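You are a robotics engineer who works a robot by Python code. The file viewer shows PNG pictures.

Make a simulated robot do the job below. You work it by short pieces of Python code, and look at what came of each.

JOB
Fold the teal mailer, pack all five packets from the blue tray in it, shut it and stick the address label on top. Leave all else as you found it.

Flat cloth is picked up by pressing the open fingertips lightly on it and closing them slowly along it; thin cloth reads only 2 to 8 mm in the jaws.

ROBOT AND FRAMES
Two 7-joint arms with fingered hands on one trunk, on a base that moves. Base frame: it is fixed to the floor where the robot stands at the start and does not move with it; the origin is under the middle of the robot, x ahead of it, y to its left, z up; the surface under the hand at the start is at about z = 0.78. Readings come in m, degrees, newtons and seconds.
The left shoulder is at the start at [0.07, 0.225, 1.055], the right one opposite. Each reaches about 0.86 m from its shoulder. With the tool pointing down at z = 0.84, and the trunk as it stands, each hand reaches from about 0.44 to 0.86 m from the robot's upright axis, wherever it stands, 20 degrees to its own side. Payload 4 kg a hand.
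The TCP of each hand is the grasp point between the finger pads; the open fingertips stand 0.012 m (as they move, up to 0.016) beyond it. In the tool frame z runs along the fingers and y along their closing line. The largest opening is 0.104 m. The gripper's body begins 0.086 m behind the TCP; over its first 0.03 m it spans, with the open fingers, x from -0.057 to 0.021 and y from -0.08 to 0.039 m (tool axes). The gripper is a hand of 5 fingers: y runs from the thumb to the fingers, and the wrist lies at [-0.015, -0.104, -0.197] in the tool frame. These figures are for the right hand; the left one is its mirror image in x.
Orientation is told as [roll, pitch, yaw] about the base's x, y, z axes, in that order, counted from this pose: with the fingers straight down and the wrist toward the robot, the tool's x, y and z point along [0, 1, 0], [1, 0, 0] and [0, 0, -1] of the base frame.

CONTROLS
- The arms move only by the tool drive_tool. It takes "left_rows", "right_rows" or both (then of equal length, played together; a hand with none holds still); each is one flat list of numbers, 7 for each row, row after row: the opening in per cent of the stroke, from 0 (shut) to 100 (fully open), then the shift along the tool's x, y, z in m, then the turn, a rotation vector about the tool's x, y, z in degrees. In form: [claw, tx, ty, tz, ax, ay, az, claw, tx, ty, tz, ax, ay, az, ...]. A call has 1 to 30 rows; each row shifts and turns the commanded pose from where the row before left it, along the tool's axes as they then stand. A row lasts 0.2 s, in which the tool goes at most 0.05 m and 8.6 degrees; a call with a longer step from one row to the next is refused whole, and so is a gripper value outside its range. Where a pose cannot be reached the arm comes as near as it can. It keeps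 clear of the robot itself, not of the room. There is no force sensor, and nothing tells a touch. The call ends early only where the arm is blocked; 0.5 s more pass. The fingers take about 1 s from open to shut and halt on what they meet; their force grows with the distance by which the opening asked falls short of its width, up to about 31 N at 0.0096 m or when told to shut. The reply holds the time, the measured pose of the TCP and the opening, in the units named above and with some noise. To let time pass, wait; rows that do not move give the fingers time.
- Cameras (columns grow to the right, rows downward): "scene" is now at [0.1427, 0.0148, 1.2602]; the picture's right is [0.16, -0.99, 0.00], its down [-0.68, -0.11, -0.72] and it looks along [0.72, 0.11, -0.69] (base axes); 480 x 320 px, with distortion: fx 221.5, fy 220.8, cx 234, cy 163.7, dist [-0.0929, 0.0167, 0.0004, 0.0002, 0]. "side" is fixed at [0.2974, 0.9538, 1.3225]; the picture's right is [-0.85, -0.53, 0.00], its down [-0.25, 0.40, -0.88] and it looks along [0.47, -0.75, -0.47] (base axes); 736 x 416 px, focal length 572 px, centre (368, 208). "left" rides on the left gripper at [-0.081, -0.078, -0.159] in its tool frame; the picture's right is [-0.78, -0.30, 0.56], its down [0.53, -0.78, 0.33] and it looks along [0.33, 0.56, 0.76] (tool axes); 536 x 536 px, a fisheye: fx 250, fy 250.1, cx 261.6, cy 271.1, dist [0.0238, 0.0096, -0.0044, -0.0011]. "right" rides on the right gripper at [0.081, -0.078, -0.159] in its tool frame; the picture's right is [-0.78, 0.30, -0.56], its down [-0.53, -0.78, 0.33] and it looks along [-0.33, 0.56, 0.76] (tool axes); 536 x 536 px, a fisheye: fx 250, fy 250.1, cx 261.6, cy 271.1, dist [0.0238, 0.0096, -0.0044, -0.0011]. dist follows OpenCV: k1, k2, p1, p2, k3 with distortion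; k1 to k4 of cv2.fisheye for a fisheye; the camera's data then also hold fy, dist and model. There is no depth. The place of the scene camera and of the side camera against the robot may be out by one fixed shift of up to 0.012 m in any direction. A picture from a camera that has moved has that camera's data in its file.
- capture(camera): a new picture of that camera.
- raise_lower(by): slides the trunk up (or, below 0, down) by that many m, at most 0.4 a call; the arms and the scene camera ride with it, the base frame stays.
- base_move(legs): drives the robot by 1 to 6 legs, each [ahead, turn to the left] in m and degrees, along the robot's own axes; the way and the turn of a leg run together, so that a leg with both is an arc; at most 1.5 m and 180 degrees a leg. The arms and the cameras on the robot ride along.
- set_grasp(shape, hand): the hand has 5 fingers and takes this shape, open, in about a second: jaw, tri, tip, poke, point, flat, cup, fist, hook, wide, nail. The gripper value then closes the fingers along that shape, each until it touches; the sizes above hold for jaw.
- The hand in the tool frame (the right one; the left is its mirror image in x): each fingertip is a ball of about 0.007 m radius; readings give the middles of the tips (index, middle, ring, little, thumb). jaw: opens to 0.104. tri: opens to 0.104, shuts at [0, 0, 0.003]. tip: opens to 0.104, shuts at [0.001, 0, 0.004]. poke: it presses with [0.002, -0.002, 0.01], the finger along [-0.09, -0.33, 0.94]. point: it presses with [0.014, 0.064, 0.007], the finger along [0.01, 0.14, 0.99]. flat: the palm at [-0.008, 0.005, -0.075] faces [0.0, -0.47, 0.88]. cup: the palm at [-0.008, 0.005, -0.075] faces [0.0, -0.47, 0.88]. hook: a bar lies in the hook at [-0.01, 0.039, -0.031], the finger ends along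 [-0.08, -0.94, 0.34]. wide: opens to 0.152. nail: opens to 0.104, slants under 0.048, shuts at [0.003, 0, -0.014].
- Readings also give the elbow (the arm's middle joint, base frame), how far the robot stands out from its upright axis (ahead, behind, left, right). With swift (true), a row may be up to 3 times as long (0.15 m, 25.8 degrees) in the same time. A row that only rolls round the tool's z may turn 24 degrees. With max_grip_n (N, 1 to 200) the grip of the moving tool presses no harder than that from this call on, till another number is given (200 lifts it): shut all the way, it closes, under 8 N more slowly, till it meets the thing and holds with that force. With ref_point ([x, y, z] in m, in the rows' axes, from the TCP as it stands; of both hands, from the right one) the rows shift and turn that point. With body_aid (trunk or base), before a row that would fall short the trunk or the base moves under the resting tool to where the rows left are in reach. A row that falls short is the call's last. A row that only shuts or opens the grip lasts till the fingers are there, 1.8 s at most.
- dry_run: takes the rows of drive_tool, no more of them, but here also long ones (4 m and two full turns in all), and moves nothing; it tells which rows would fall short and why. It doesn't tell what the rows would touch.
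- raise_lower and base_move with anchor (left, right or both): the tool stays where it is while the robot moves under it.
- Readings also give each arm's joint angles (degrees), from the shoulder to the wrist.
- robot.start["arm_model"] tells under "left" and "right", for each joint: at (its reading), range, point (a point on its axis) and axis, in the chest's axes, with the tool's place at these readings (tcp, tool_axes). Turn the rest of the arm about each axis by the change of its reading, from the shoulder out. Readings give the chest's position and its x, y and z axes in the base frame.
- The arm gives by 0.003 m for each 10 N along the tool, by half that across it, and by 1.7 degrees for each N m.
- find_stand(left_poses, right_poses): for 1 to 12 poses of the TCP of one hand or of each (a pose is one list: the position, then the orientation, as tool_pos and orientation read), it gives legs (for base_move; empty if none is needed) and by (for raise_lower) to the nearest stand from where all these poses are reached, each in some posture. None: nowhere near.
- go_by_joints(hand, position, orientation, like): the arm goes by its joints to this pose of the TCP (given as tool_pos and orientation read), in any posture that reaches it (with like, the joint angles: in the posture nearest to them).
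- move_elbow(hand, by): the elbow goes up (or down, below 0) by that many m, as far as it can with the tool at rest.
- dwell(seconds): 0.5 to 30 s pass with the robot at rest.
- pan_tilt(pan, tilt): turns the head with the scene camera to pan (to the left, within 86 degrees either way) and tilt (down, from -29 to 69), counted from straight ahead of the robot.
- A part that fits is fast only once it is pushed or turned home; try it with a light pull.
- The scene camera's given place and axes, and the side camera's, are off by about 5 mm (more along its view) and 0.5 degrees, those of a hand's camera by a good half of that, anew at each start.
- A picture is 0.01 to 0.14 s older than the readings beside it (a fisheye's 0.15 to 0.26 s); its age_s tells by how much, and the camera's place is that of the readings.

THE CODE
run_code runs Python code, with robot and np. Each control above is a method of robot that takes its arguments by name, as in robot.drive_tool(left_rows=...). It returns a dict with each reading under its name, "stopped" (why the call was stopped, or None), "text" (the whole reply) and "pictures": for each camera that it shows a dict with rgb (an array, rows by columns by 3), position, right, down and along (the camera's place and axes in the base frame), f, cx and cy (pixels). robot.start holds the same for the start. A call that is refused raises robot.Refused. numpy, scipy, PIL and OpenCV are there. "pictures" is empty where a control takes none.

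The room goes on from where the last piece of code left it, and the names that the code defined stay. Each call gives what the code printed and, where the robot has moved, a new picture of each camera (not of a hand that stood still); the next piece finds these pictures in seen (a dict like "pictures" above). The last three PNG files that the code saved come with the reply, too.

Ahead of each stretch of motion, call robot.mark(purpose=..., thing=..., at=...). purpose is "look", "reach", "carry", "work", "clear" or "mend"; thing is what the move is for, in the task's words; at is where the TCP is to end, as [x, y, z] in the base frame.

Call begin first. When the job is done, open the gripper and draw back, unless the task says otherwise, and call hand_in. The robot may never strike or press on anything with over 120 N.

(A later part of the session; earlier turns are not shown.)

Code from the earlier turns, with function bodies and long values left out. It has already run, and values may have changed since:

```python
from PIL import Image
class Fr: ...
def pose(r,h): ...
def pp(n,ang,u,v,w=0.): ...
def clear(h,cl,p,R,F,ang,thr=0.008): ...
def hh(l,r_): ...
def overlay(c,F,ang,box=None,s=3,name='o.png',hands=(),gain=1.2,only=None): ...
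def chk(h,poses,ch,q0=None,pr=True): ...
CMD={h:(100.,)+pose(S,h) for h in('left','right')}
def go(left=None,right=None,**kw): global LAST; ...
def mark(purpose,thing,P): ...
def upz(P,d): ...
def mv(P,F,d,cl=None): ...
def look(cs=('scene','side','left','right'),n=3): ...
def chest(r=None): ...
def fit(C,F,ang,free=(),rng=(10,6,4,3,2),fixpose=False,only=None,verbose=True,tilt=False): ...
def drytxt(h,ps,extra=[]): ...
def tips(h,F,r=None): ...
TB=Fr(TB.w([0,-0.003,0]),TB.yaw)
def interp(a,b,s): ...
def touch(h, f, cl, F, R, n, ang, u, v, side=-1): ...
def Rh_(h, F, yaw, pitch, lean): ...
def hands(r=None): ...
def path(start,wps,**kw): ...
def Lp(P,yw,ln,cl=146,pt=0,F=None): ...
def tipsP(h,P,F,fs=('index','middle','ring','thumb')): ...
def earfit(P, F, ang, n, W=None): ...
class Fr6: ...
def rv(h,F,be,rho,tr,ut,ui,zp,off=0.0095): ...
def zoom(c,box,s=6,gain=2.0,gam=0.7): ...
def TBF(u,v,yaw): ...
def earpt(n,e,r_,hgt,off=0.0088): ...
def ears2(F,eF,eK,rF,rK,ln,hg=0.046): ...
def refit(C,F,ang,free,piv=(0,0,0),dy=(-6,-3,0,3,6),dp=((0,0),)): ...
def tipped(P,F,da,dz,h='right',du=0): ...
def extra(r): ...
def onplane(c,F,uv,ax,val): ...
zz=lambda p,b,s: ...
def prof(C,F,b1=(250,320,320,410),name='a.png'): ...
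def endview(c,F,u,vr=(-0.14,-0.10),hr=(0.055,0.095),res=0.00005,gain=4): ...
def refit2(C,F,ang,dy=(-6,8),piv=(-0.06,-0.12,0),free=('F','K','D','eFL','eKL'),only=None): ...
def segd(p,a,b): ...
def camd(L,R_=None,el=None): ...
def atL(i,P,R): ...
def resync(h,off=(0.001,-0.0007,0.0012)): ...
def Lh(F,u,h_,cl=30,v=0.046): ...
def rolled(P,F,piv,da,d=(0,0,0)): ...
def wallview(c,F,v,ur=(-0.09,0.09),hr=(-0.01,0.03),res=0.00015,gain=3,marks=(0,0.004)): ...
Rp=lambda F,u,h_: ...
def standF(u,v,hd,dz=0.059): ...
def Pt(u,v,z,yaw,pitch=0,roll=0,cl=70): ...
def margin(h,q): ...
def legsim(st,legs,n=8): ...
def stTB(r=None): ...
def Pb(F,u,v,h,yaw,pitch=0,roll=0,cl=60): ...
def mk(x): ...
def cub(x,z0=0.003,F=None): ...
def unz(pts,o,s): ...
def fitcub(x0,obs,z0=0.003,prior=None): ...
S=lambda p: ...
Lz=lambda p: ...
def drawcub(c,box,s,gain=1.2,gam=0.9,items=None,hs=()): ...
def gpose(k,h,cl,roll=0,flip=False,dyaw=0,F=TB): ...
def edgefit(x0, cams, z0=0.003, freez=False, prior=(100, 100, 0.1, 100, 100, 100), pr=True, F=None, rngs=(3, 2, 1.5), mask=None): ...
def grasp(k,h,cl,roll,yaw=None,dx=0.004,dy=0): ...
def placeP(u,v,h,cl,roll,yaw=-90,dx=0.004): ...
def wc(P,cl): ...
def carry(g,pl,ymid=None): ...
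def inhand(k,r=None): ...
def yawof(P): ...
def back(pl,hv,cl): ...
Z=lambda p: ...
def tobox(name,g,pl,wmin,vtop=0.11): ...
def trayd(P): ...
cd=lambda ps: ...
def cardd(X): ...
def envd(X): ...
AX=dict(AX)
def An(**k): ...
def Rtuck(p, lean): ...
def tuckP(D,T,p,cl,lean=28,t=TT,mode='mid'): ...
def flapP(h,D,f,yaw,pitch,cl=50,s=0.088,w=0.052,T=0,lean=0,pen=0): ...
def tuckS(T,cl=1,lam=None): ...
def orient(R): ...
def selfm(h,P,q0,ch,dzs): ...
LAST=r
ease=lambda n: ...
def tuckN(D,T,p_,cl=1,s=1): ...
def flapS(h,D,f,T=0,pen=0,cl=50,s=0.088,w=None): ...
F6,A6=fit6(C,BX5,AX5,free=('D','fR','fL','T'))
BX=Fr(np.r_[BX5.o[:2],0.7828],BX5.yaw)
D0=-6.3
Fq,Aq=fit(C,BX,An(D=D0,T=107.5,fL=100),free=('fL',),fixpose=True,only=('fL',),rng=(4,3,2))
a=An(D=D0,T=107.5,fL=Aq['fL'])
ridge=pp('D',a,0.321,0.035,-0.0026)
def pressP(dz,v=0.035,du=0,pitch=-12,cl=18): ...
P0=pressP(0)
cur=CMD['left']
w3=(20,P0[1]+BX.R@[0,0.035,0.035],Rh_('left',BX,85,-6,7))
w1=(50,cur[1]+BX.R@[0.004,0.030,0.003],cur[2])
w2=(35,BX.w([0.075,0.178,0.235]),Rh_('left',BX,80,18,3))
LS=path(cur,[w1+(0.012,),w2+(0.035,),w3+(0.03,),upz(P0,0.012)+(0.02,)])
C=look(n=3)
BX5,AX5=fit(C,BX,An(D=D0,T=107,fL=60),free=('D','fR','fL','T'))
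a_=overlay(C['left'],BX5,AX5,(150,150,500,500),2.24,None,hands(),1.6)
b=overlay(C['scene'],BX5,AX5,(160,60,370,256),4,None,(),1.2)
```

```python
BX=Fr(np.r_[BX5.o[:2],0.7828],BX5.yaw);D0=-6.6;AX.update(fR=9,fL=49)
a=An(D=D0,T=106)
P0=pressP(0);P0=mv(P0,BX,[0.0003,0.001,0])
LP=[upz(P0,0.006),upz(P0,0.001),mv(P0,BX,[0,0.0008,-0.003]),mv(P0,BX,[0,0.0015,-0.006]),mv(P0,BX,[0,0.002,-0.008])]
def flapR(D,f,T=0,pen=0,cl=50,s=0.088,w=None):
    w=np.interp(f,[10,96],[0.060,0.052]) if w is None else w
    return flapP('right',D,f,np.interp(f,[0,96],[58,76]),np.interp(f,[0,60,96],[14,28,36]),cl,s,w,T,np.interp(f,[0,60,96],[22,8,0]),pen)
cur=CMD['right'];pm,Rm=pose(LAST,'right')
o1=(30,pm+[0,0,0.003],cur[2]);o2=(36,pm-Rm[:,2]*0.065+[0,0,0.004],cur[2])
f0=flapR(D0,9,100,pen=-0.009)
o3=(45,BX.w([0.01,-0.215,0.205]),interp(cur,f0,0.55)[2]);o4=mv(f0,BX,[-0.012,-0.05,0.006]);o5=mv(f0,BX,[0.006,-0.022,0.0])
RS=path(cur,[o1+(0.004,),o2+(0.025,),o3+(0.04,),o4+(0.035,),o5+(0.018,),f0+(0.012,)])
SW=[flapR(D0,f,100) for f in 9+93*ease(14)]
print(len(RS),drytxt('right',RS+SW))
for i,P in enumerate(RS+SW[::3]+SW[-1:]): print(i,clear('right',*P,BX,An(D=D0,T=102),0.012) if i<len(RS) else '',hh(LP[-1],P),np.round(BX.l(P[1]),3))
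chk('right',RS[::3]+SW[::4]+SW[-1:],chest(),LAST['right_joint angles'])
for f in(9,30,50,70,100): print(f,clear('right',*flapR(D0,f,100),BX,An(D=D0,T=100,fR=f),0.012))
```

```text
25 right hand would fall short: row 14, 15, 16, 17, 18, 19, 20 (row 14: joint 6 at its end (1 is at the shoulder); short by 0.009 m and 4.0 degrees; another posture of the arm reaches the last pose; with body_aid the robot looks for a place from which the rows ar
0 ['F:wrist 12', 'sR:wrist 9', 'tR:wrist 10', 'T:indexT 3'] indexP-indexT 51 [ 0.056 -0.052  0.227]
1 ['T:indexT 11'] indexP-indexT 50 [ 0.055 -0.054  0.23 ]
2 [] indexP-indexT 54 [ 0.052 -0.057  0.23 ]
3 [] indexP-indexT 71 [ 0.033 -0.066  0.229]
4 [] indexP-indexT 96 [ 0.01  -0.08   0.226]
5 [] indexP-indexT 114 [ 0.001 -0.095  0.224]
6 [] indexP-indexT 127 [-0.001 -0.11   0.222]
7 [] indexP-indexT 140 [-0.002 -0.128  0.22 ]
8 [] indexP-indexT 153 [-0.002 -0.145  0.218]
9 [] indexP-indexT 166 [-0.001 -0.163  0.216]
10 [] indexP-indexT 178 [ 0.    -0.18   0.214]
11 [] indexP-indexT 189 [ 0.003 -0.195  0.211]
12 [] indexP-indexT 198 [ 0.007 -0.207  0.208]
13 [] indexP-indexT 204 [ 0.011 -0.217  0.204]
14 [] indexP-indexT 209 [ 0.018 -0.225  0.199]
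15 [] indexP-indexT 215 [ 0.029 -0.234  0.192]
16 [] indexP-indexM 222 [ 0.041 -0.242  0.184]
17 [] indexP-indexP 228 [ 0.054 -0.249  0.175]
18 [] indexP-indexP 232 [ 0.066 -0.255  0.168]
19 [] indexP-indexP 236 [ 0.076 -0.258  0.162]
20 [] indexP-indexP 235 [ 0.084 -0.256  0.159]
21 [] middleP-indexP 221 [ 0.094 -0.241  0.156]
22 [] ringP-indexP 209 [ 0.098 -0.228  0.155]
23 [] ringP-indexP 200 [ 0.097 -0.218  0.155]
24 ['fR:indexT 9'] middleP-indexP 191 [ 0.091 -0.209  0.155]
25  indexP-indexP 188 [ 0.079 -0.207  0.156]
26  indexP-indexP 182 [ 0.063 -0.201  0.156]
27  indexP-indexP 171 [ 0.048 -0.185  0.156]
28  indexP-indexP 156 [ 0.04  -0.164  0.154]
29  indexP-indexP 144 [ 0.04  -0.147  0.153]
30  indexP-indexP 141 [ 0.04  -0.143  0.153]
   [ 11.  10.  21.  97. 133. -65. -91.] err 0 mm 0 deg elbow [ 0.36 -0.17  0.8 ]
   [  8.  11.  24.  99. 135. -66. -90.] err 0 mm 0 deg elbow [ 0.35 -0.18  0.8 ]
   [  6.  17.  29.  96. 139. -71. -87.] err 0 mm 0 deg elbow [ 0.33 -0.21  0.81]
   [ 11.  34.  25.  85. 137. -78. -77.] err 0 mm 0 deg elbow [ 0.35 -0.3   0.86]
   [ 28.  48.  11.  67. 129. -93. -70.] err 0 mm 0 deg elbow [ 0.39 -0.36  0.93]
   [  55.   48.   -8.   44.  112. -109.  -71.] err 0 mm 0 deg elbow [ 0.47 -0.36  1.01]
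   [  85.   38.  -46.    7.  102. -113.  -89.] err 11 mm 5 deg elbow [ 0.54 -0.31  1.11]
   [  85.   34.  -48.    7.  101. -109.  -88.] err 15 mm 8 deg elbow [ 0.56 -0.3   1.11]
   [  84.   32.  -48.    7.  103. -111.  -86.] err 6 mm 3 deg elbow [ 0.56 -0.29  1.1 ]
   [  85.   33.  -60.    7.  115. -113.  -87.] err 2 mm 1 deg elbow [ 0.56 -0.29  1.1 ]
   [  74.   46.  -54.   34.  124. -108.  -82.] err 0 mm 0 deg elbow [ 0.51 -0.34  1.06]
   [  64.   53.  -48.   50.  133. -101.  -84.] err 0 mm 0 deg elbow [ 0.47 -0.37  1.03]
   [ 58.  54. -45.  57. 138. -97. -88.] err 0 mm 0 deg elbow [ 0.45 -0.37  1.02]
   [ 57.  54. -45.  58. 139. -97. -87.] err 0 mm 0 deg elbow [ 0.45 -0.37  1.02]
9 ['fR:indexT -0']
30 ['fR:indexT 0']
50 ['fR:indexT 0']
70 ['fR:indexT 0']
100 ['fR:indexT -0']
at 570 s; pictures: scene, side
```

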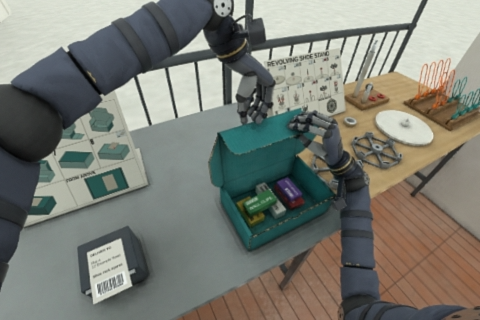

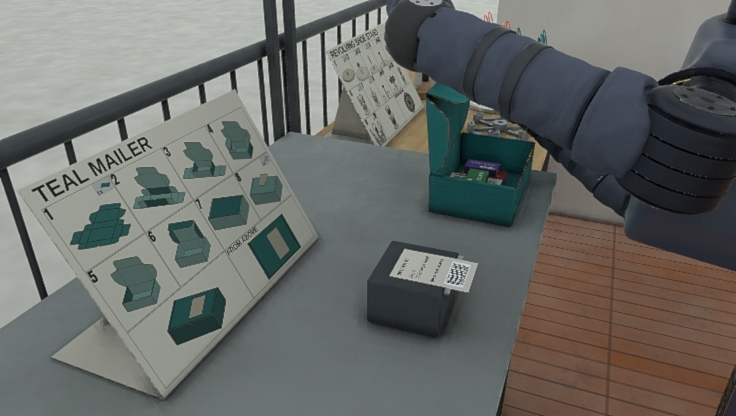

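```python
def flapH(h,D,f,T=0,pen=0,cl=88,s=0.092,w=None):
    w=np.interp(f,[10,96],[0.056,0.053]) if w is None else w
    return flapP(h,D,f,np.interp(f,[0,96],[8,28]),2,cl,s,w,T,np.interp(f,[0,96],[54,50]),pen)
f0=flapH('right',D0,9,100,pen=-0.008)
o3=(70,BX.w([0.0,-0.175,0.205]),interp(cur,f0,0.5)[2]);o4=mv(f0,BX,[-0.002,-0.048,0.016]);o5=mv(f0,BX,[0.004,-0.022,0.006])
o1=(26,pm+[0,0,0.005],cur[2])
RS=path(cur,[o1+(0.004,),o2+(0.03,),o3+(0.04,),o4+(0.035,),o5+(0.018,),f0+(0.014,)])
SW=[flapH('right',D0,f,100) for f in 9+93*ease(14)]
print(len(RS),drytxt('right',RS+SW))
for i,P in enumerate(RS): print(i,clear('right',*P,BX,An(D=D0,T=102),0.014),hh(LP[-1],P),np.round(BX.l(P[1]),3))
chk('right',RS[::3]+SW[::4]+SW[-1:],chest(),LAST['right_joint angles'])
for D,f in((D0,9),(D0,30),(D0,50),(D0,70),(D0,100),(20,95),(35,95),(46,95)):
    P=flapH('right',D,f,60);print(D,f,clear('right',*P,BX,An(D=D,T=60,fR=f),0.014),np.round(tipsP('right',P,BX)[0],3))
```

```text
25 every row is in reach
0 ['F:wrist 12', 'eFR:wrist 13', 'sR:wrist 10', 'tR:wrist 10', 'T:indexT 1'] indexP-indexT 51 [ 0.056 -0.052  0.228]
1 ['sR:wrist 12', 'tR:wrist 13', 'T:indexT 9'] indexP-indexT 50 [ 0.056 -0.053  0.231]
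2 ['T:thumbT 11'] indexP-indexT 51 [ 0.055 -0.055  0.232]
3 ['T:thumbT 14'] indexP-indexT 67 [ 0.038 -0.064  0.23 ]
4 [] indexP-indexT 98 [ 0.01  -0.081  0.227]
5 [] indexP-indexT 115 [ 0.    -0.096  0.224]
6 [] indexP-indexT 126 [-0.002 -0.109  0.221]
7 [] indexP-indexT 135 [-0.003 -0.121  0.219]
8 [] indexP-indexT 143 [-0.003 -0.133  0.216]
9 [] indexP-indexT 150 [-0.003 -0.143  0.214]
10 [] indexP-indexT 157 [-0.003 -0.153  0.211]
11 [] indexP-indexT 164 [-0.002 -0.163  0.209]
12 [] indexP-indexT 171 [-0.001 -0.172  0.206]
13 [] indexP-indexT 178 [ 0.002 -0.181  0.203]
14 [] indexP-indexT 186 [ 0.007 -0.19   0.2  ]
15 [] indexP-indexT 194 [ 0.014 -0.201  0.197]
16 [] indexP-indexT 204 [ 0.022 -0.211  0.194]
17 [] indexP-indexT 213 [ 0.031 -0.221  0.19 ]
18 [] indexP-indexT 222 [ 0.039 -0.229  0.187]
19 [] indexP-indexT 229 [ 0.045 -0.234  0.183]
20 [] indexP-indexT 233 [ 0.049 -0.237  0.179]
21 [] middleP-indexT 227 [ 0.051 -0.229  0.173]
22 [] middleP-indexT 214 [ 0.055 -0.211  0.168]
23 ['fR:indexT 13'] middleP-indexT 204 [ 0.055 -0.2    0.164]
24 ['fR:indexT 8'] middleP-indexT 196 [ 0.051 -0.189  0.162]
   [ 11.  10.  21.  97. 133. -64. -91.] err 0 mm 0 deg elbow [ 0.36 -0.17  0.8 ]
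   [  9.  11.  23.  98. 135. -65. -90.] err 0 mm 0 deg elbow [ 0.35 -0.18  0.8 ]
   [  5.  17.  29.  97. 139. -69. -85.] err 0 mm 0 deg elbow [ 0.33 -0.21  0.81]
   [  2.  31.  27.  96. 136. -64. -67.] err 0 mm 0 deg elbow [ 0.31 -0.28  0.84]
   [  3.  48.  20.  91. 133. -63. -46.] err 0 mm 0 deg elbow [ 0.3  -0.35  0.9 ]
   [ 19.  58.   5.  78. 128. -73. -29.] err 0 mm 0 deg elbow [ 0.34 -0.39  0.96]
   [ 50.  53. -15.  53. 113. -94. -18.] err 0 mm 0 deg elbow [ 0.44 -0.37  1.  ]
   [ 58.  49. -21.  43. 108. -99. -18.] err 0 mm 0 deg elbow [ 0.47 -0.36  1.01]
   [ 48.  51. -18.  57. 111. -92. -12.] err 0 mm 0 deg elbow [ 0.44 -0.36  0.99]
   [ 46.  52. -17.  60. 112. -93. -11.] err 0 mm 0 deg elbow [ 0.43 -0.37  0.99]
   [ 46.  53. -17.  61. 113. -97. -14.] err 0 mm 0 deg elbow [ 0.43 -0.37  0.99]
   [  45.   53.  -18.   65.  115. -101.  -15.] err 0 mm 0 deg elbow [ 0.43 -0.37  0.99]
   [  46.   52.  -19.   67.  115. -102.  -16.] err 0 mm 0 deg elbow [ 0.43 -0.37  0.99]
   [  45.   52.  -19.   68.  115. -102.  -15.] err 0 mm 0 deg elbow [ 0.43 -0.37  0.98]
-6.6 9 ['fR:indexT 0'] [ 0.094 -0.173  0.168]
-6.6 30 ['fR:indexT -0'] [ 0.074 -0.168  0.17 ]
-6.6 50 ['fR:indexT -0'] [ 0.058 -0.158  0.172]
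-6.6 70 ['fR:indexT -0'] [ 0.047 -0.142  0.173]
-6.6 100 ['fR:indexT -0'] [ 0.041 -0.115  0.174]
20 95 ['fR:indexT 0'] [ 0.002 -0.12   0.144]
35 95 ['fR:indexT -0'] [-0.013 -0.12   0.121]
46 95 ['eFR:ringT 14', 'sR:middleT 2', 'tR:middleT 2', 'iR:middleT 5', 'fR:indexT -0'] [-0.02  -0.12   0.102]
at 570 s; pictures: scene, side
```

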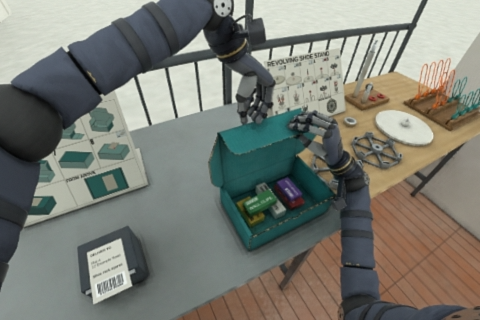

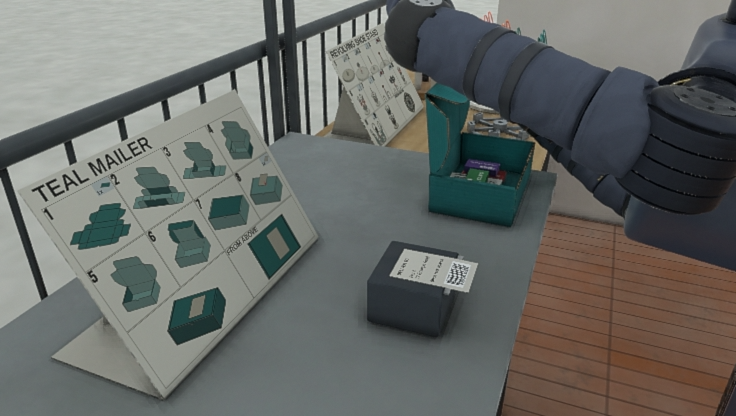

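```python
mark('work','teal mailer: hold the lid by its ridge',LP[-1])
r=go(left=LP);print(tips('left',BX))
mark('reach','teal mailer: right flap of the lid',f0)
r=go(right=RS[:5])
C=look(n=2)
BX5,AX5=fit(C,BX,An(D=D0,T=102),free=('D','fR','fL','T'))
print(BX.l(BX5.o),BX5.yaw-BX.yaw)
ok=np.linalg.norm(BX.l(BX5.o))<0.004 and abs(BX5.yaw-BX.yaw)<1.5 and abs(AX5['D']-D0)<2.5
if ok:
    r=go(right=RS[5:]);C=look(n=2);BX5,AX5=fit(C,BX5,AX5,free=('D','fR','fL','T'))
a_=overlay(C['right'],BX5,AX5,(0,100,400,500),1.96,None,hands(),1.8);b=overlay(C['scene'],BX5,AX5,(160,60,370,256),4,None,(),1.2)
Image.fromarray(np.hstack([a_,b])).save('o1.png');print(ok,tips('left',BX5),pp('D',AX5,0.321,0.035,-0.0026))
```

```text
t 571.1 rows 5
left pos [ 0.7564 -0.0445  1.033 ] err mm [ 2.2 -3.9  7.4] rot 0.4 w 0.0198 q [ 99.  -1. -80.  61. 103. -78.  -5.] elb [0.6458, 0.2978, 1.1751]
right pos [ 0.7475 -0.1506  1.01  ] err mm [-0.7 -3.9  4.5] rot 1.1 w 0.0001 q [ 11.  10.  21.  96. 134. -65. -93.] elb [0.3637, -0.1684, 0.8021]
[[0.0772 0.0327 0.244 ]
 [0.0946 0.035  0.2443]
 [0.1126 0.0344 0.2432]
 [0.1285 0.0308 0.2532]
 [0.0818 0.065  0.251 ]]
t 573.3 rows 5
left pos [ 0.7552 -0.0432  1.0351] err mm [ 1.  -2.6  9.5] rot 0.5 w 0.0202 q [101.  -1. -82.  61. 106. -77.  -6.] elb [0.6454, 0.2995, 1.1775]
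right pos [ 0.7076 -0.1862  1.009 ] err mm [-0.4 -1.2 -0.5] rot 0.1 w 0.0361 q [  6.  13.  27. 100. 138. -67. -88.] elb [0.3334, -0.1863, 0.7956]
fit [ 0.6837 -0.1069  0.7828] yaw 10.3 {'D': np.float64(-6.8), 'fR': np.float64(10.5), 'fL': np.float64(49.0), 'T': np.float64(93.9)} med res 0.16 {'scene': 460, 'side': 414, 'left': 304, 'right': 164}
[ 0.     -0.0002  0.    ] -0.1838453873439434
t 578.5 rows 20
left pos [ 0.7566 -0.0414  1.0359] err mm [ 2.4 -0.8 10.3] rot 0.7 w 0.0185 q [101.  -1. -82.  61. 106. -77.  -5.] elb [0.6436, 0.2971, 1.1791]
right pos [ 0.7664 -0.2837  0.9474] err mm [-1.4 -0.5  2.7] rot 0.4 w 0.0896 q [ 50.  54. -25.  57. 116. -90. -13.] elb [0.4378, -0.3733, 0.9977]
fit [ 0.6834 -0.1066  0.7828] yaw 10.3 {'D': np.float64(-7.6), 'fR': np.float64(10.6), 'fL': np.float64(49.3), 'T': np.float64(94.0)} med res 0.21 {'scene': 463, 'side': 419, 'left': 310, 'right': 473}
True [[0.0782 0.0351 0.2454]
 [0.0956 0.036  0.2444]
 [0.1135 0.0379 0.2462]
 [0.1294 0.0345 0.2563]
 [0.0824 0.0683 0.2539]] [0.1058 0.035  0.2346]
at 579 s; pictures: scene, right, left, side, o1.png
```

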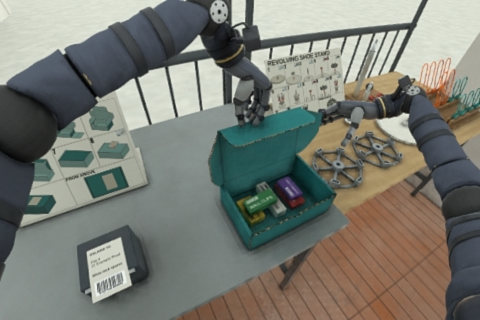

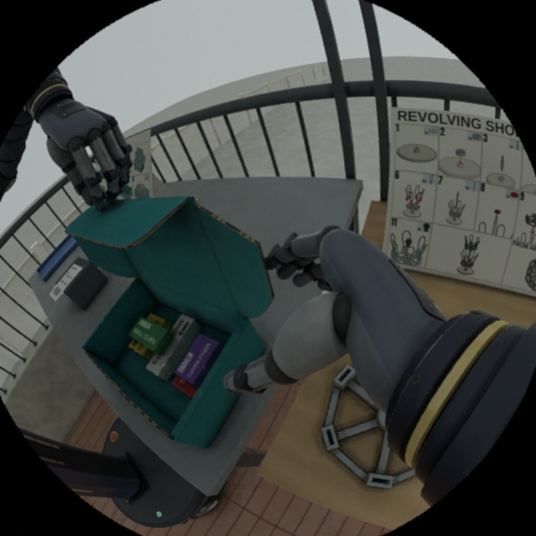

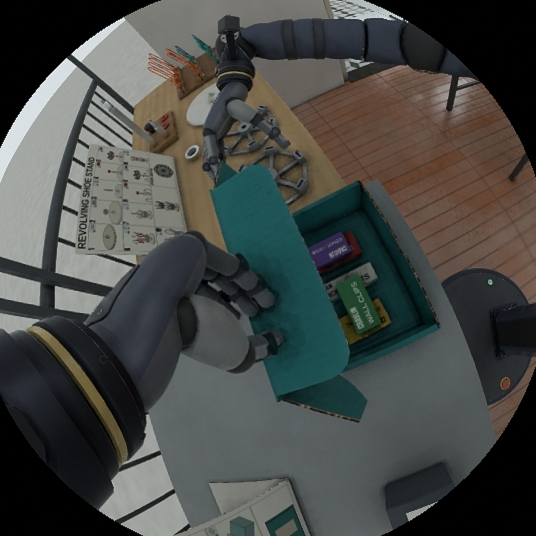

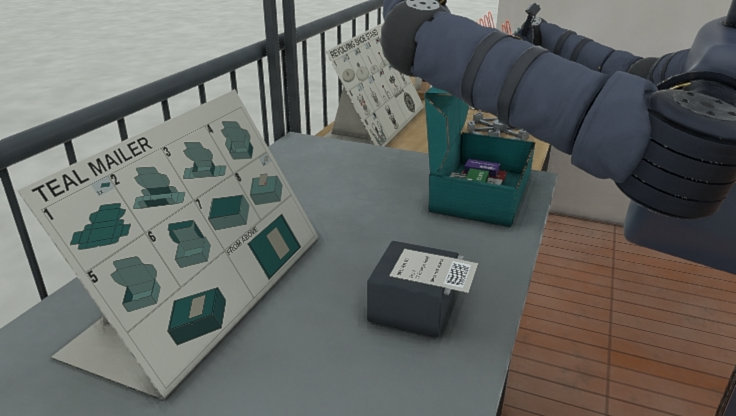

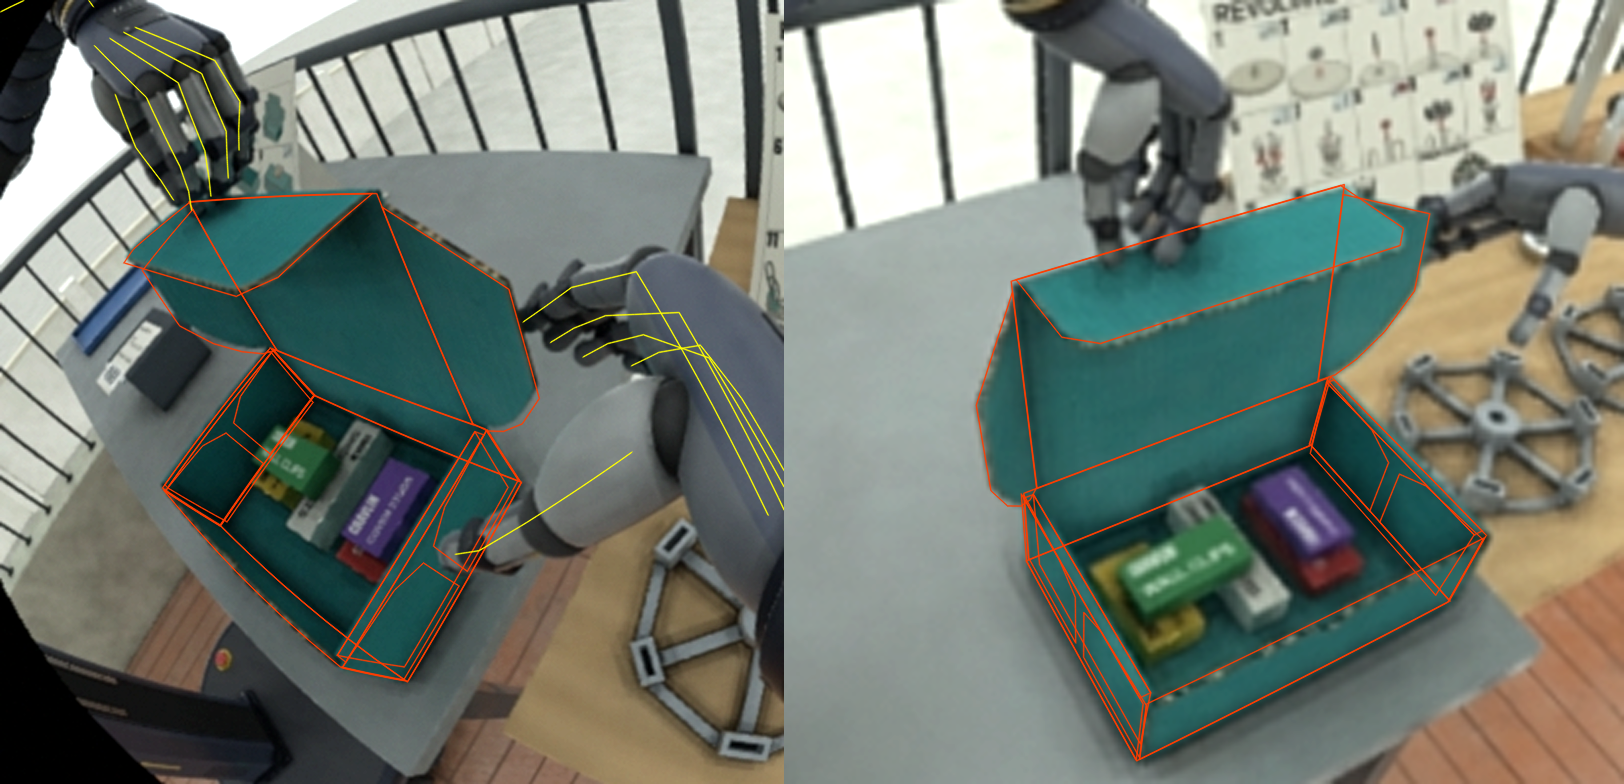

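```python
BX=Fr(np.r_[BX5.o[:2],0.7828],BX5.yaw);D0=-7.2
SW=[flapH('right',D0,f,94) for f in 9+98*ease(15)]
SW=[interp(CMD['right'],SW[0],0.5)]+SW
mark('work','teal mailer: fold the right flap of the lid',SW[-1])
r=go(right=SW+[SW[-1]]*10)
C=look(n=2)
BX5,AX5=fit(C,BX,An(D=D0,T=94,fR=102),free=('D','fR','fL','T'))
print(BX.l(BX5.o),BX5.yaw-BX.yaw)
a_=overlay(C['right'],BX5,AX5,(60,130,400,470),2.305,None,hands(),1.8);b=overlay(C['scene'],BX5,AX5,(160,60,370,256),4,None,(),1.2)
Image.fromarray(np.hstack([a_[:783],b[:783]])).save('o1.png');print(tips('right',BX5))
```

```text
t 584.4 rows 26
left pos [ 0.7566 -0.0433  1.035 ] err mm [ 2.4 -2.7  9.4] rot 0.7 w 0.0214 q [101.  -1. -82.  61. 105. -77.  -6.] elb [0.6436, 0.2971, 1.1791]
right pos [ 0.7063 -0.245   0.9526] err mm [-0.6 -1.5  0.1] rot 0.4 w 0.0912 q [ 47.  55. -25.  69. 119. -98. -16.] elb [0.4239, -0.3763, 0.9944]
fit [ 0.6793 -0.1047  0.7828] yaw 8.8 {'D': np.float64(-8.6), 'fR': np.float64(109.9), 'fL': np.float64(48.3), 'T': np.float64(94.6)} med res 0.14 {'scene': 448, 'side': 412, 'left': 311, 'right': 383}
[-0.0037  0.0026  0.    ] -1.454509721984719
[[ 0.0471 -0.1103  0.1728]
 [ 0.0537 -0.1191  0.1607]
 [ 0.0599 -0.1309  0.1514]
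 [ 0.072  -0.1517  0.1506]
 [-0.0427 -0.1673  0.1663]]
at 584 s; pictures: scene, right, side, o1.png
```

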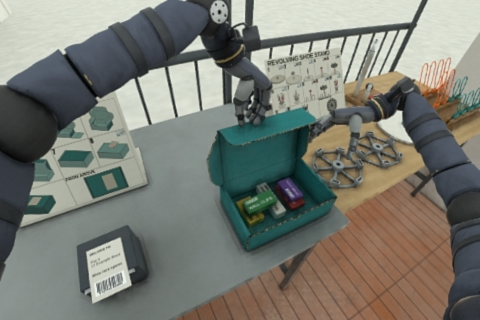

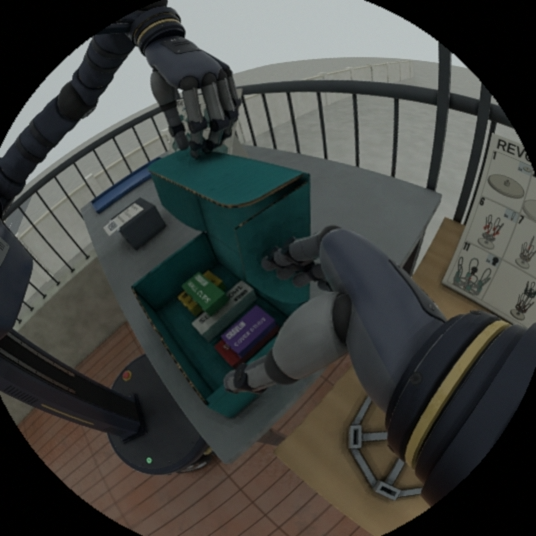

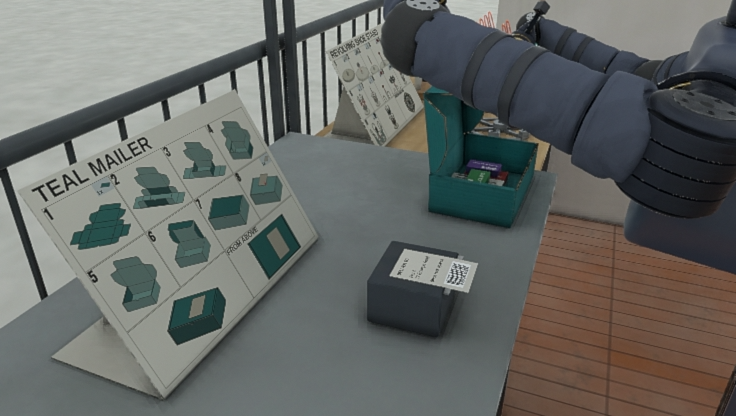

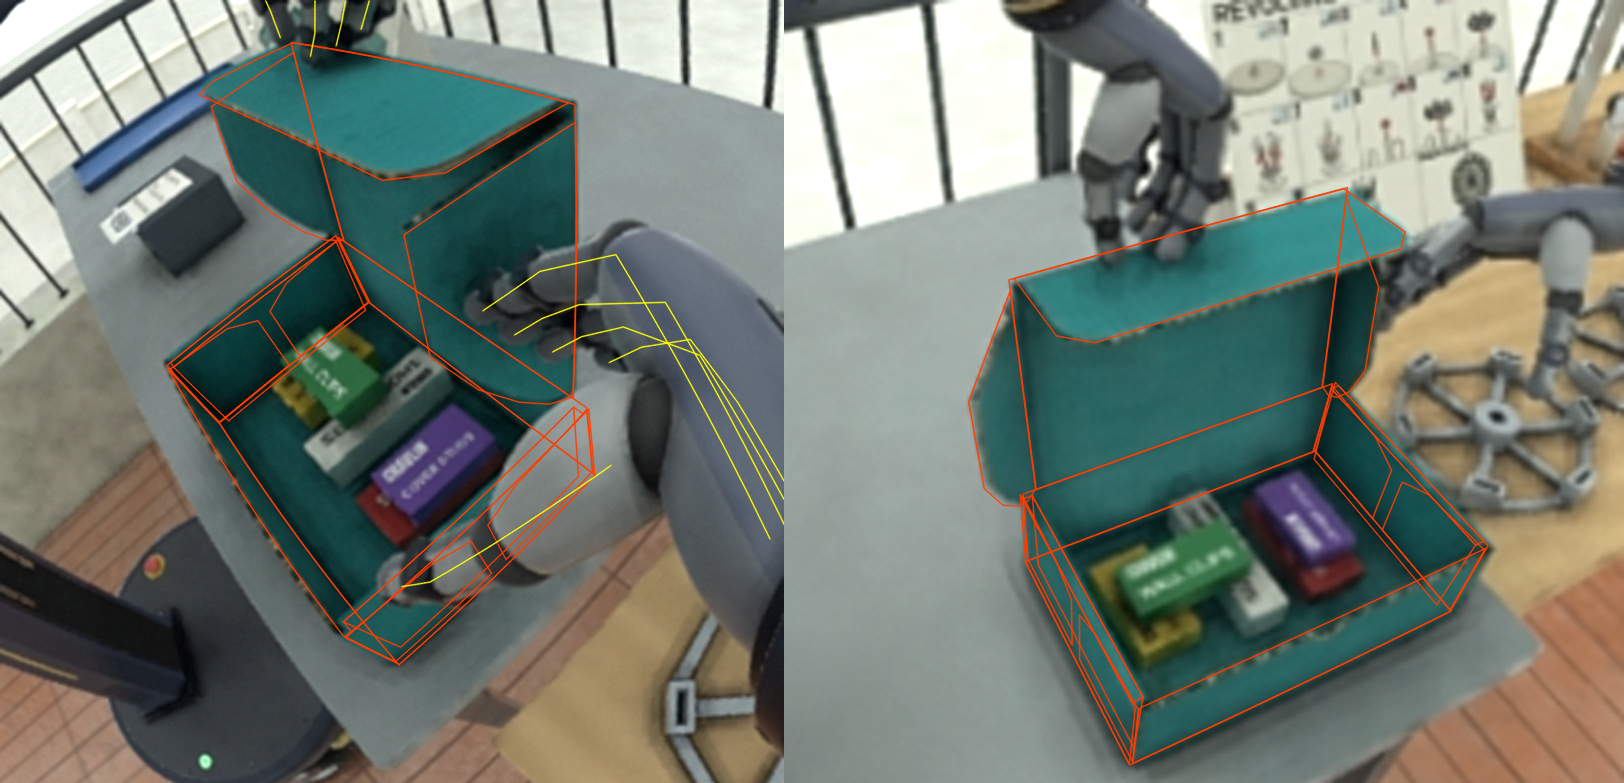

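```python
BX=Fr(np.r_[BX5.o[:2],0.7828],BX5.yaw);D0=-7.5
SC,WC=0.103,0.043
def sqR(D,f,pen=0,T=60): return flapH('right',D,f,T,pen,88,SC,WC)
def sqL(D,f,pen=0,T=60): return flapP('left',D,f,np.interp(f,[45,96],[70,76]),np.interp(f,[45,96],[30,36]),50,SC,WC,T,np.interp(f,[45,96],[10,4]),pen)
RB=[flapH('right',D0,f,94) for f in(101,91,80,69,59)]+[interp(flapH('right',D0,52,94),sqR(D0,52),0.5),sqR(D0,52)]
cur=CMD['left'];pm,Rm=pose(LAST,'left');l0=sqL(D0,48,-0.006)
w0=upz(cur,0.012);w1=(20,pm+[0,0,0.036],cur[2]);w2=(35,BX.w([0.085,0.15,0.275]),interp(cur,l0,0.45)[2]);w3=mv(l0,BX,[0.012,0.026,0.03])
LS=path(cur,[w0+(0.008,),w1+(0.02,),w2+(0.04,),w3+(0.035,),l0+(0.016,)])
LS=[cur]*5+LS
print(len(LS),drytxt('left',LS+[sqL(D0,92),sqL(25,92),sqL(50,92)]),drytxt('right',RB+[sqR(D0,92),sqR(25,92),sqR(50,92)]))
for i,P in enumerate(LS[5:]): print(i,clear('left',*P,BX,An(D=D0,T=60 if i>3 else 90),0.012))
for D,f in((D0,60),(D0,93),(20,93),(40,93),(52,93)):
    a=An(D=D,T=60,fR=f,fL=f);print(D,f,clear('left',*sqL(D,f),BX,a,0.03),clear('right',*sqR(D,f),BX,a,0.012))
chk('left',LS[5::3]+[sqL(D0,92),sqL(25,92),sqL(50,92)],chest(),LAST['left_joint angles'])
```

```text
19 every row is in reach every row is in reach
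0 ['D:middleT 1', 'T:indexT -5']
1 ['D:middleT 8', 'T:indexT 4']
2 []
3 []
4 []
5 []
6 []
7 []
8 []
9 []
10 []
11 []
12 []
13 ['fL:indexT 7']
-7.5 60 ['D:middleT 28', 'fL:indexT -0'] ['fR:indexT -0']
-7.5 93 ['D:ringT 9', 'T:ringP 29', 'fL:indexT -0'] ['fR:indexT 0']
20 93 ['D:ringT 10', 'fL:indexT -0'] ['fR:indexT -0']
40 93 ['D:ringM 11', 'fL:indexT -0'] ['fR:indexT -0']
52 93 ['eFL:indexT 27', 'sL:middleT 18', 'tL:middleT 18', 'iL:middleT 19', 'D:ringM 13', 'fL:indexT -0'] ['sR:middleT 7', 'tR:middleT 7', 'iR:middleT 10', 'fR:indexT 0']
   [101.  -1. -83.  61. 105. -77.  -5.] err 0 mm 0 deg elbow [0.64 0.3  1.18]
   [104.  -3. -81.  56. 107. -81.  -7.] err 0 mm 0 deg elbow [0.63 0.29 1.2 ]
   [ 95.  29. -75.  96. 100. -62.   5.] err 0 mm 0 deg elbow [0.63 0.47 1.15]
   [ 77.  50. -74. 117.  88. -33.   6.] err 0 mm 0 deg elbow [0.56 0.57 1.07]
   [ 71.  51. -75. 118.  79. -27.   9.] err 0 mm 0 deg elbow [0.55 0.58 1.04]
   [ 64.  43. -72. 120.  61. -27.  17.] err 0 mm 0 deg elbow [0.57 0.54 1.01]
   [ 51.  42. -68. 128.  44. -32.  25.] err 0 mm 0 deg elbow [0.54 0.54 0.96]
   [ 43.  41. -68. 128.  35. -30.  25.] err 0 mm 0 deg elbow [0.52 0.54 0.93]
at 584 s; pictures: scene, side
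```

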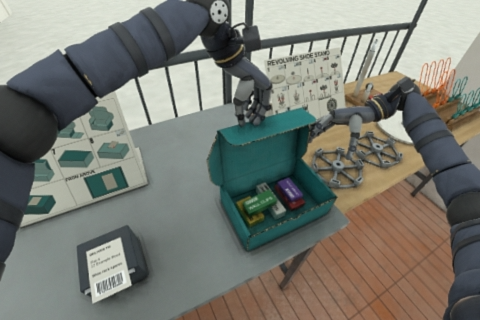

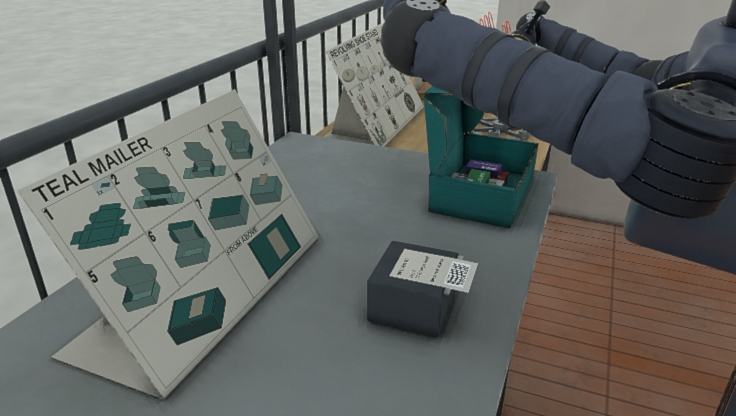

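```python
mark('reach','teal mailer: both flaps of the lid',l0)
r=go(left=LS,right=RB)
C=look(n=3)
BX5,AX5=fit(C,BX,An(D=-4,T=60,fR=60,fL=48),free=('D','fR','fL','T'))
BX5,AX5=fit(C,BX5,AX5,free=('D','fR','fL','T'))
print(BX.l(BX5.o),BX5.yaw-BX.yaw)
a_=overlay(C['right'],BX5,AX5,(60,130,400,470),2.305,None,hands(),1.8);b=overlay(C['left'],BX5,AX5,(160,100,500,440),2.305,None,hands(),1.6)
Image.fromarray(np.hstack([b[:783],a_[:783]])).save('o1.png');print(tips('right',BX5)[0],tips('left',BX5)[0])
```

```text
t 589.3 rows 19
left pos [0.7245 0.088  0.9492] err mm [ 3.5 -1.7 -0.3] rot 0.6 w 0.0508 q [ 76.  48. -83. 117.  75. -23.  15.] elb [0.5626, 0.5668, 1.061]
right pos [ 0.7267 -0.271   0.9595] err mm [ 0.6  0.5 -0.7] rot 0.2 w 0.0904 q [ 46.  58. -23.  67. 120. -93. -12.] elb [0.4134, -0.3851, 1.0003]
fit [ 0.6783 -0.1035  0.7828] yaw 8.6 {'D': np.float64(-5.1), 'fR': np.float64(60.7), 'fL': np.float64(48.6), 'T': np.float64(64.8)} med res 0.18 {'scene': 472, 'side': 91, 'left': 527, 'right': 449}
fit [ 0.6782 -0.1033  0.7828] yaw 8.6 {'D': np.float64(-5.3), 'fR': np.float64(61.1), 'fL': np.float64(48.6), 'T': np.float64(66.0)} med res 0.18 {'scene': 472, 'side': 90, 'left': 524, 'right': 460}
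[-0.0008  0.0015  0.    ] -0.1771119390294036
[ 0.0708 -0.149   0.1816] [0.0789 0.152  0.1805]
at 589 s; pictures: scene, right, left, side, o1.png
```

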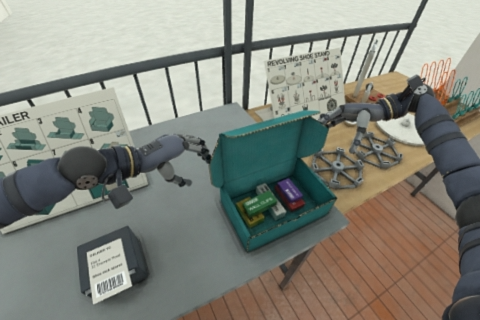

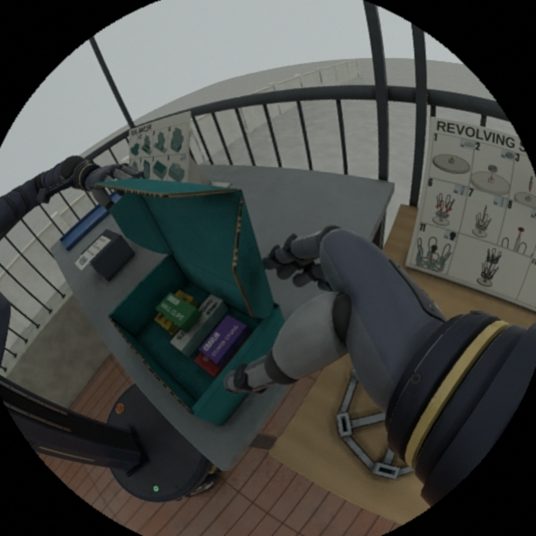

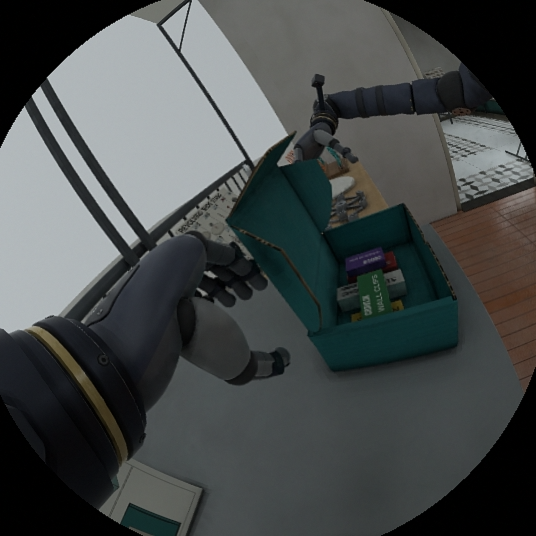

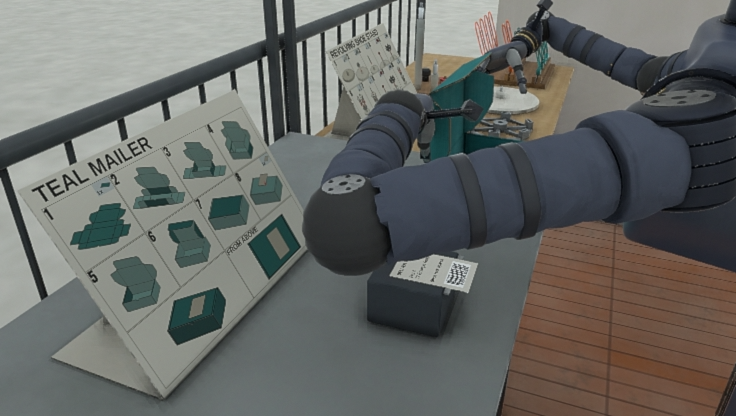

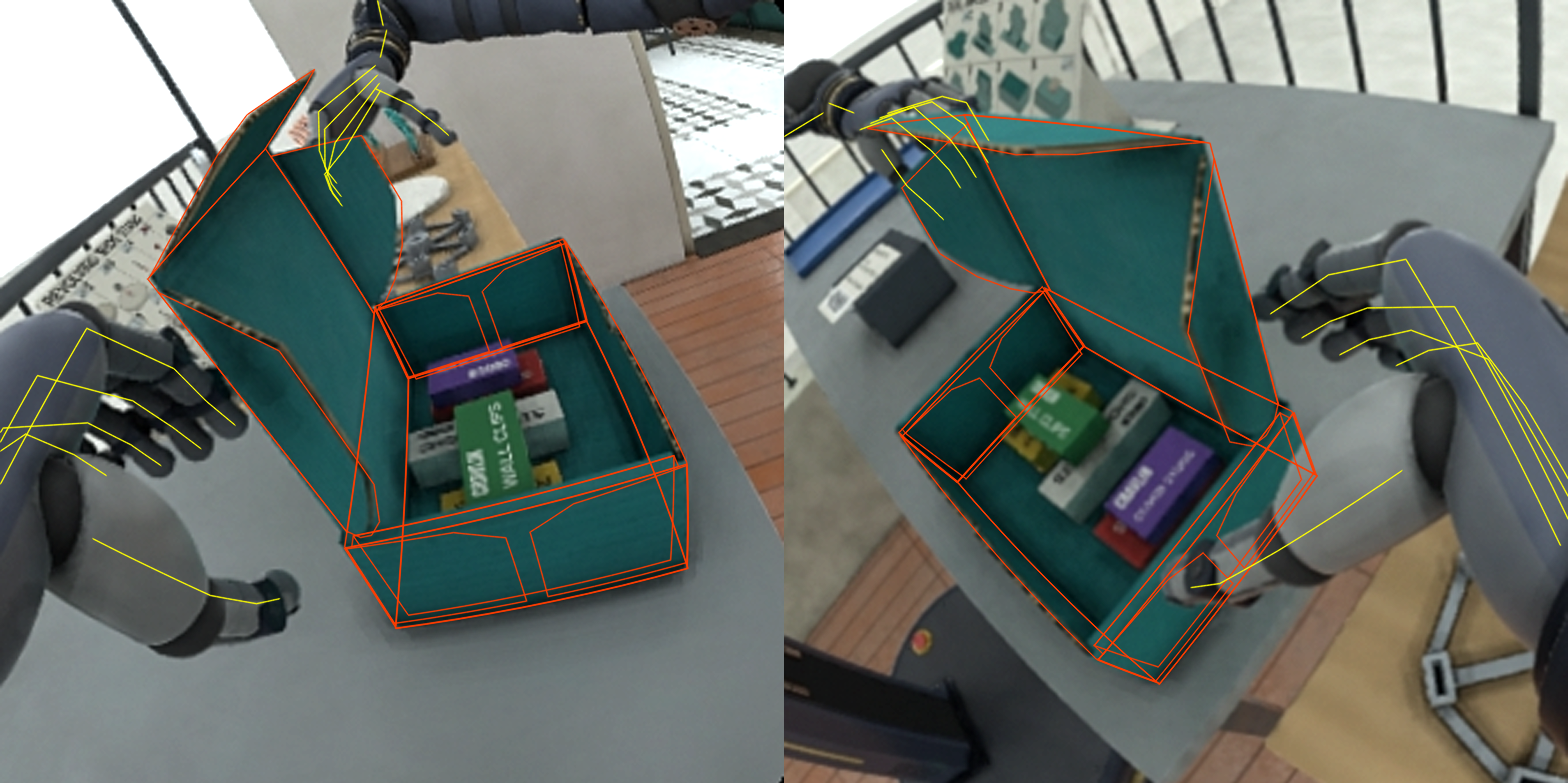

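```python
BX=Fr(np.r_[BX5.o[:2],0.7828],BX5.yaw);D0=-5.0
oL=np.array([-0.003,0.0008,0]);oR=np.array([0,0,0.])
off_=lambda P,o:(P[0],P[1]+o,P[2])
E=ease(10)
LS=[off_(sqL(D0,48.6+45*e),oL) for e in E];RS=[off_(sqR(D0,61+36*e),oR) for e in E]
LS=[interp(CMD['left'],off_(sqL(D0,48.6),oL),s) for s in(0.45,0.9)]+LS;RS=[interp(CMD['right'],sqR(D0,61),s) for s in(0.45,0.9)]+RS
mark('work','teal mailer: squeeze the flaps in',LS[-1])
r=go(left=LS,right=RS)
C=look(n=2)
BX5,AX5=fit(C,BX,An(D=-3,T=65,fR=95,fL=92),free=('D','fR','fL','T'))
BX5,AX5=fit(C,BX5,AX5,free=('D','fR','fL','T'))
print(BX.l(BX5.o),BX5.yaw-BX.yaw)
def two_(F,a,name='o1.png'):
    a_=overlay(C['right'],F,a,(60,130,400,470),2.305,None,(),1.8);b=overlay(C['left'],F,a,(160,100,500,440),2.305,None,(),1.6)
    Image.fromarray(np.hstack([b[:783],a_[:783]])).save(name)
two_(BX5,AX5);print(tips('right',BX5)[0],tips('left',BX5)[0])
Image.fromarray(overlay(C['scene'],BX5,AX5,(180,80,360,260),5,None,(),1.2)).save('o2.png')
```

```text
t 592.2 rows 12
left pos [0.7021 0.0537 0.9497] err mm [ 1.9 -0.3  1.1] rot 0.3 w 0.0512 q [ 68.  45. -78. 121.  56. -23.  24.] elb [0.5723, 0.5466, 1.0254]
right pos [ 0.7064 -0.2504  0.9605] err mm [ 0.4 -0.1 -0.5] rot 0.4 w 0.0907 q [ 46.  56. -24.  70. 120. -97. -15.] elb [0.4206, -0.3837, 0.9972]
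fit [ 0.6724 -0.108   0.7828] yaw 8.6 {'D': np.float64(-3.7), 'fR': np.float64(111.3), 'fL': np.float64(89.1), 'T': np.float64(66.0)} med res 0.13 {'scene': 458, 'side': 97, 'left': 489, 'right': 389}
fit [ 0.6717 -0.1084  0.7828] yaw 8.6 {'D': np.float64(-3.8), 'fR': np.float64(113.0), 'fL': np.float64(89.9), 'T': np.float64(66.3)} med res 0.17 {'scene': 460, 'side': 97, 'left': 488, 'right': 391}
[-0.0072 -0.004   0.    ] -0.03232502436267204
[ 0.0554 -0.1158  0.1817] [0.0559 0.1263 0.1834]
at 592 s; pictures: scene, right, left, side, o1.png, o2.png
```

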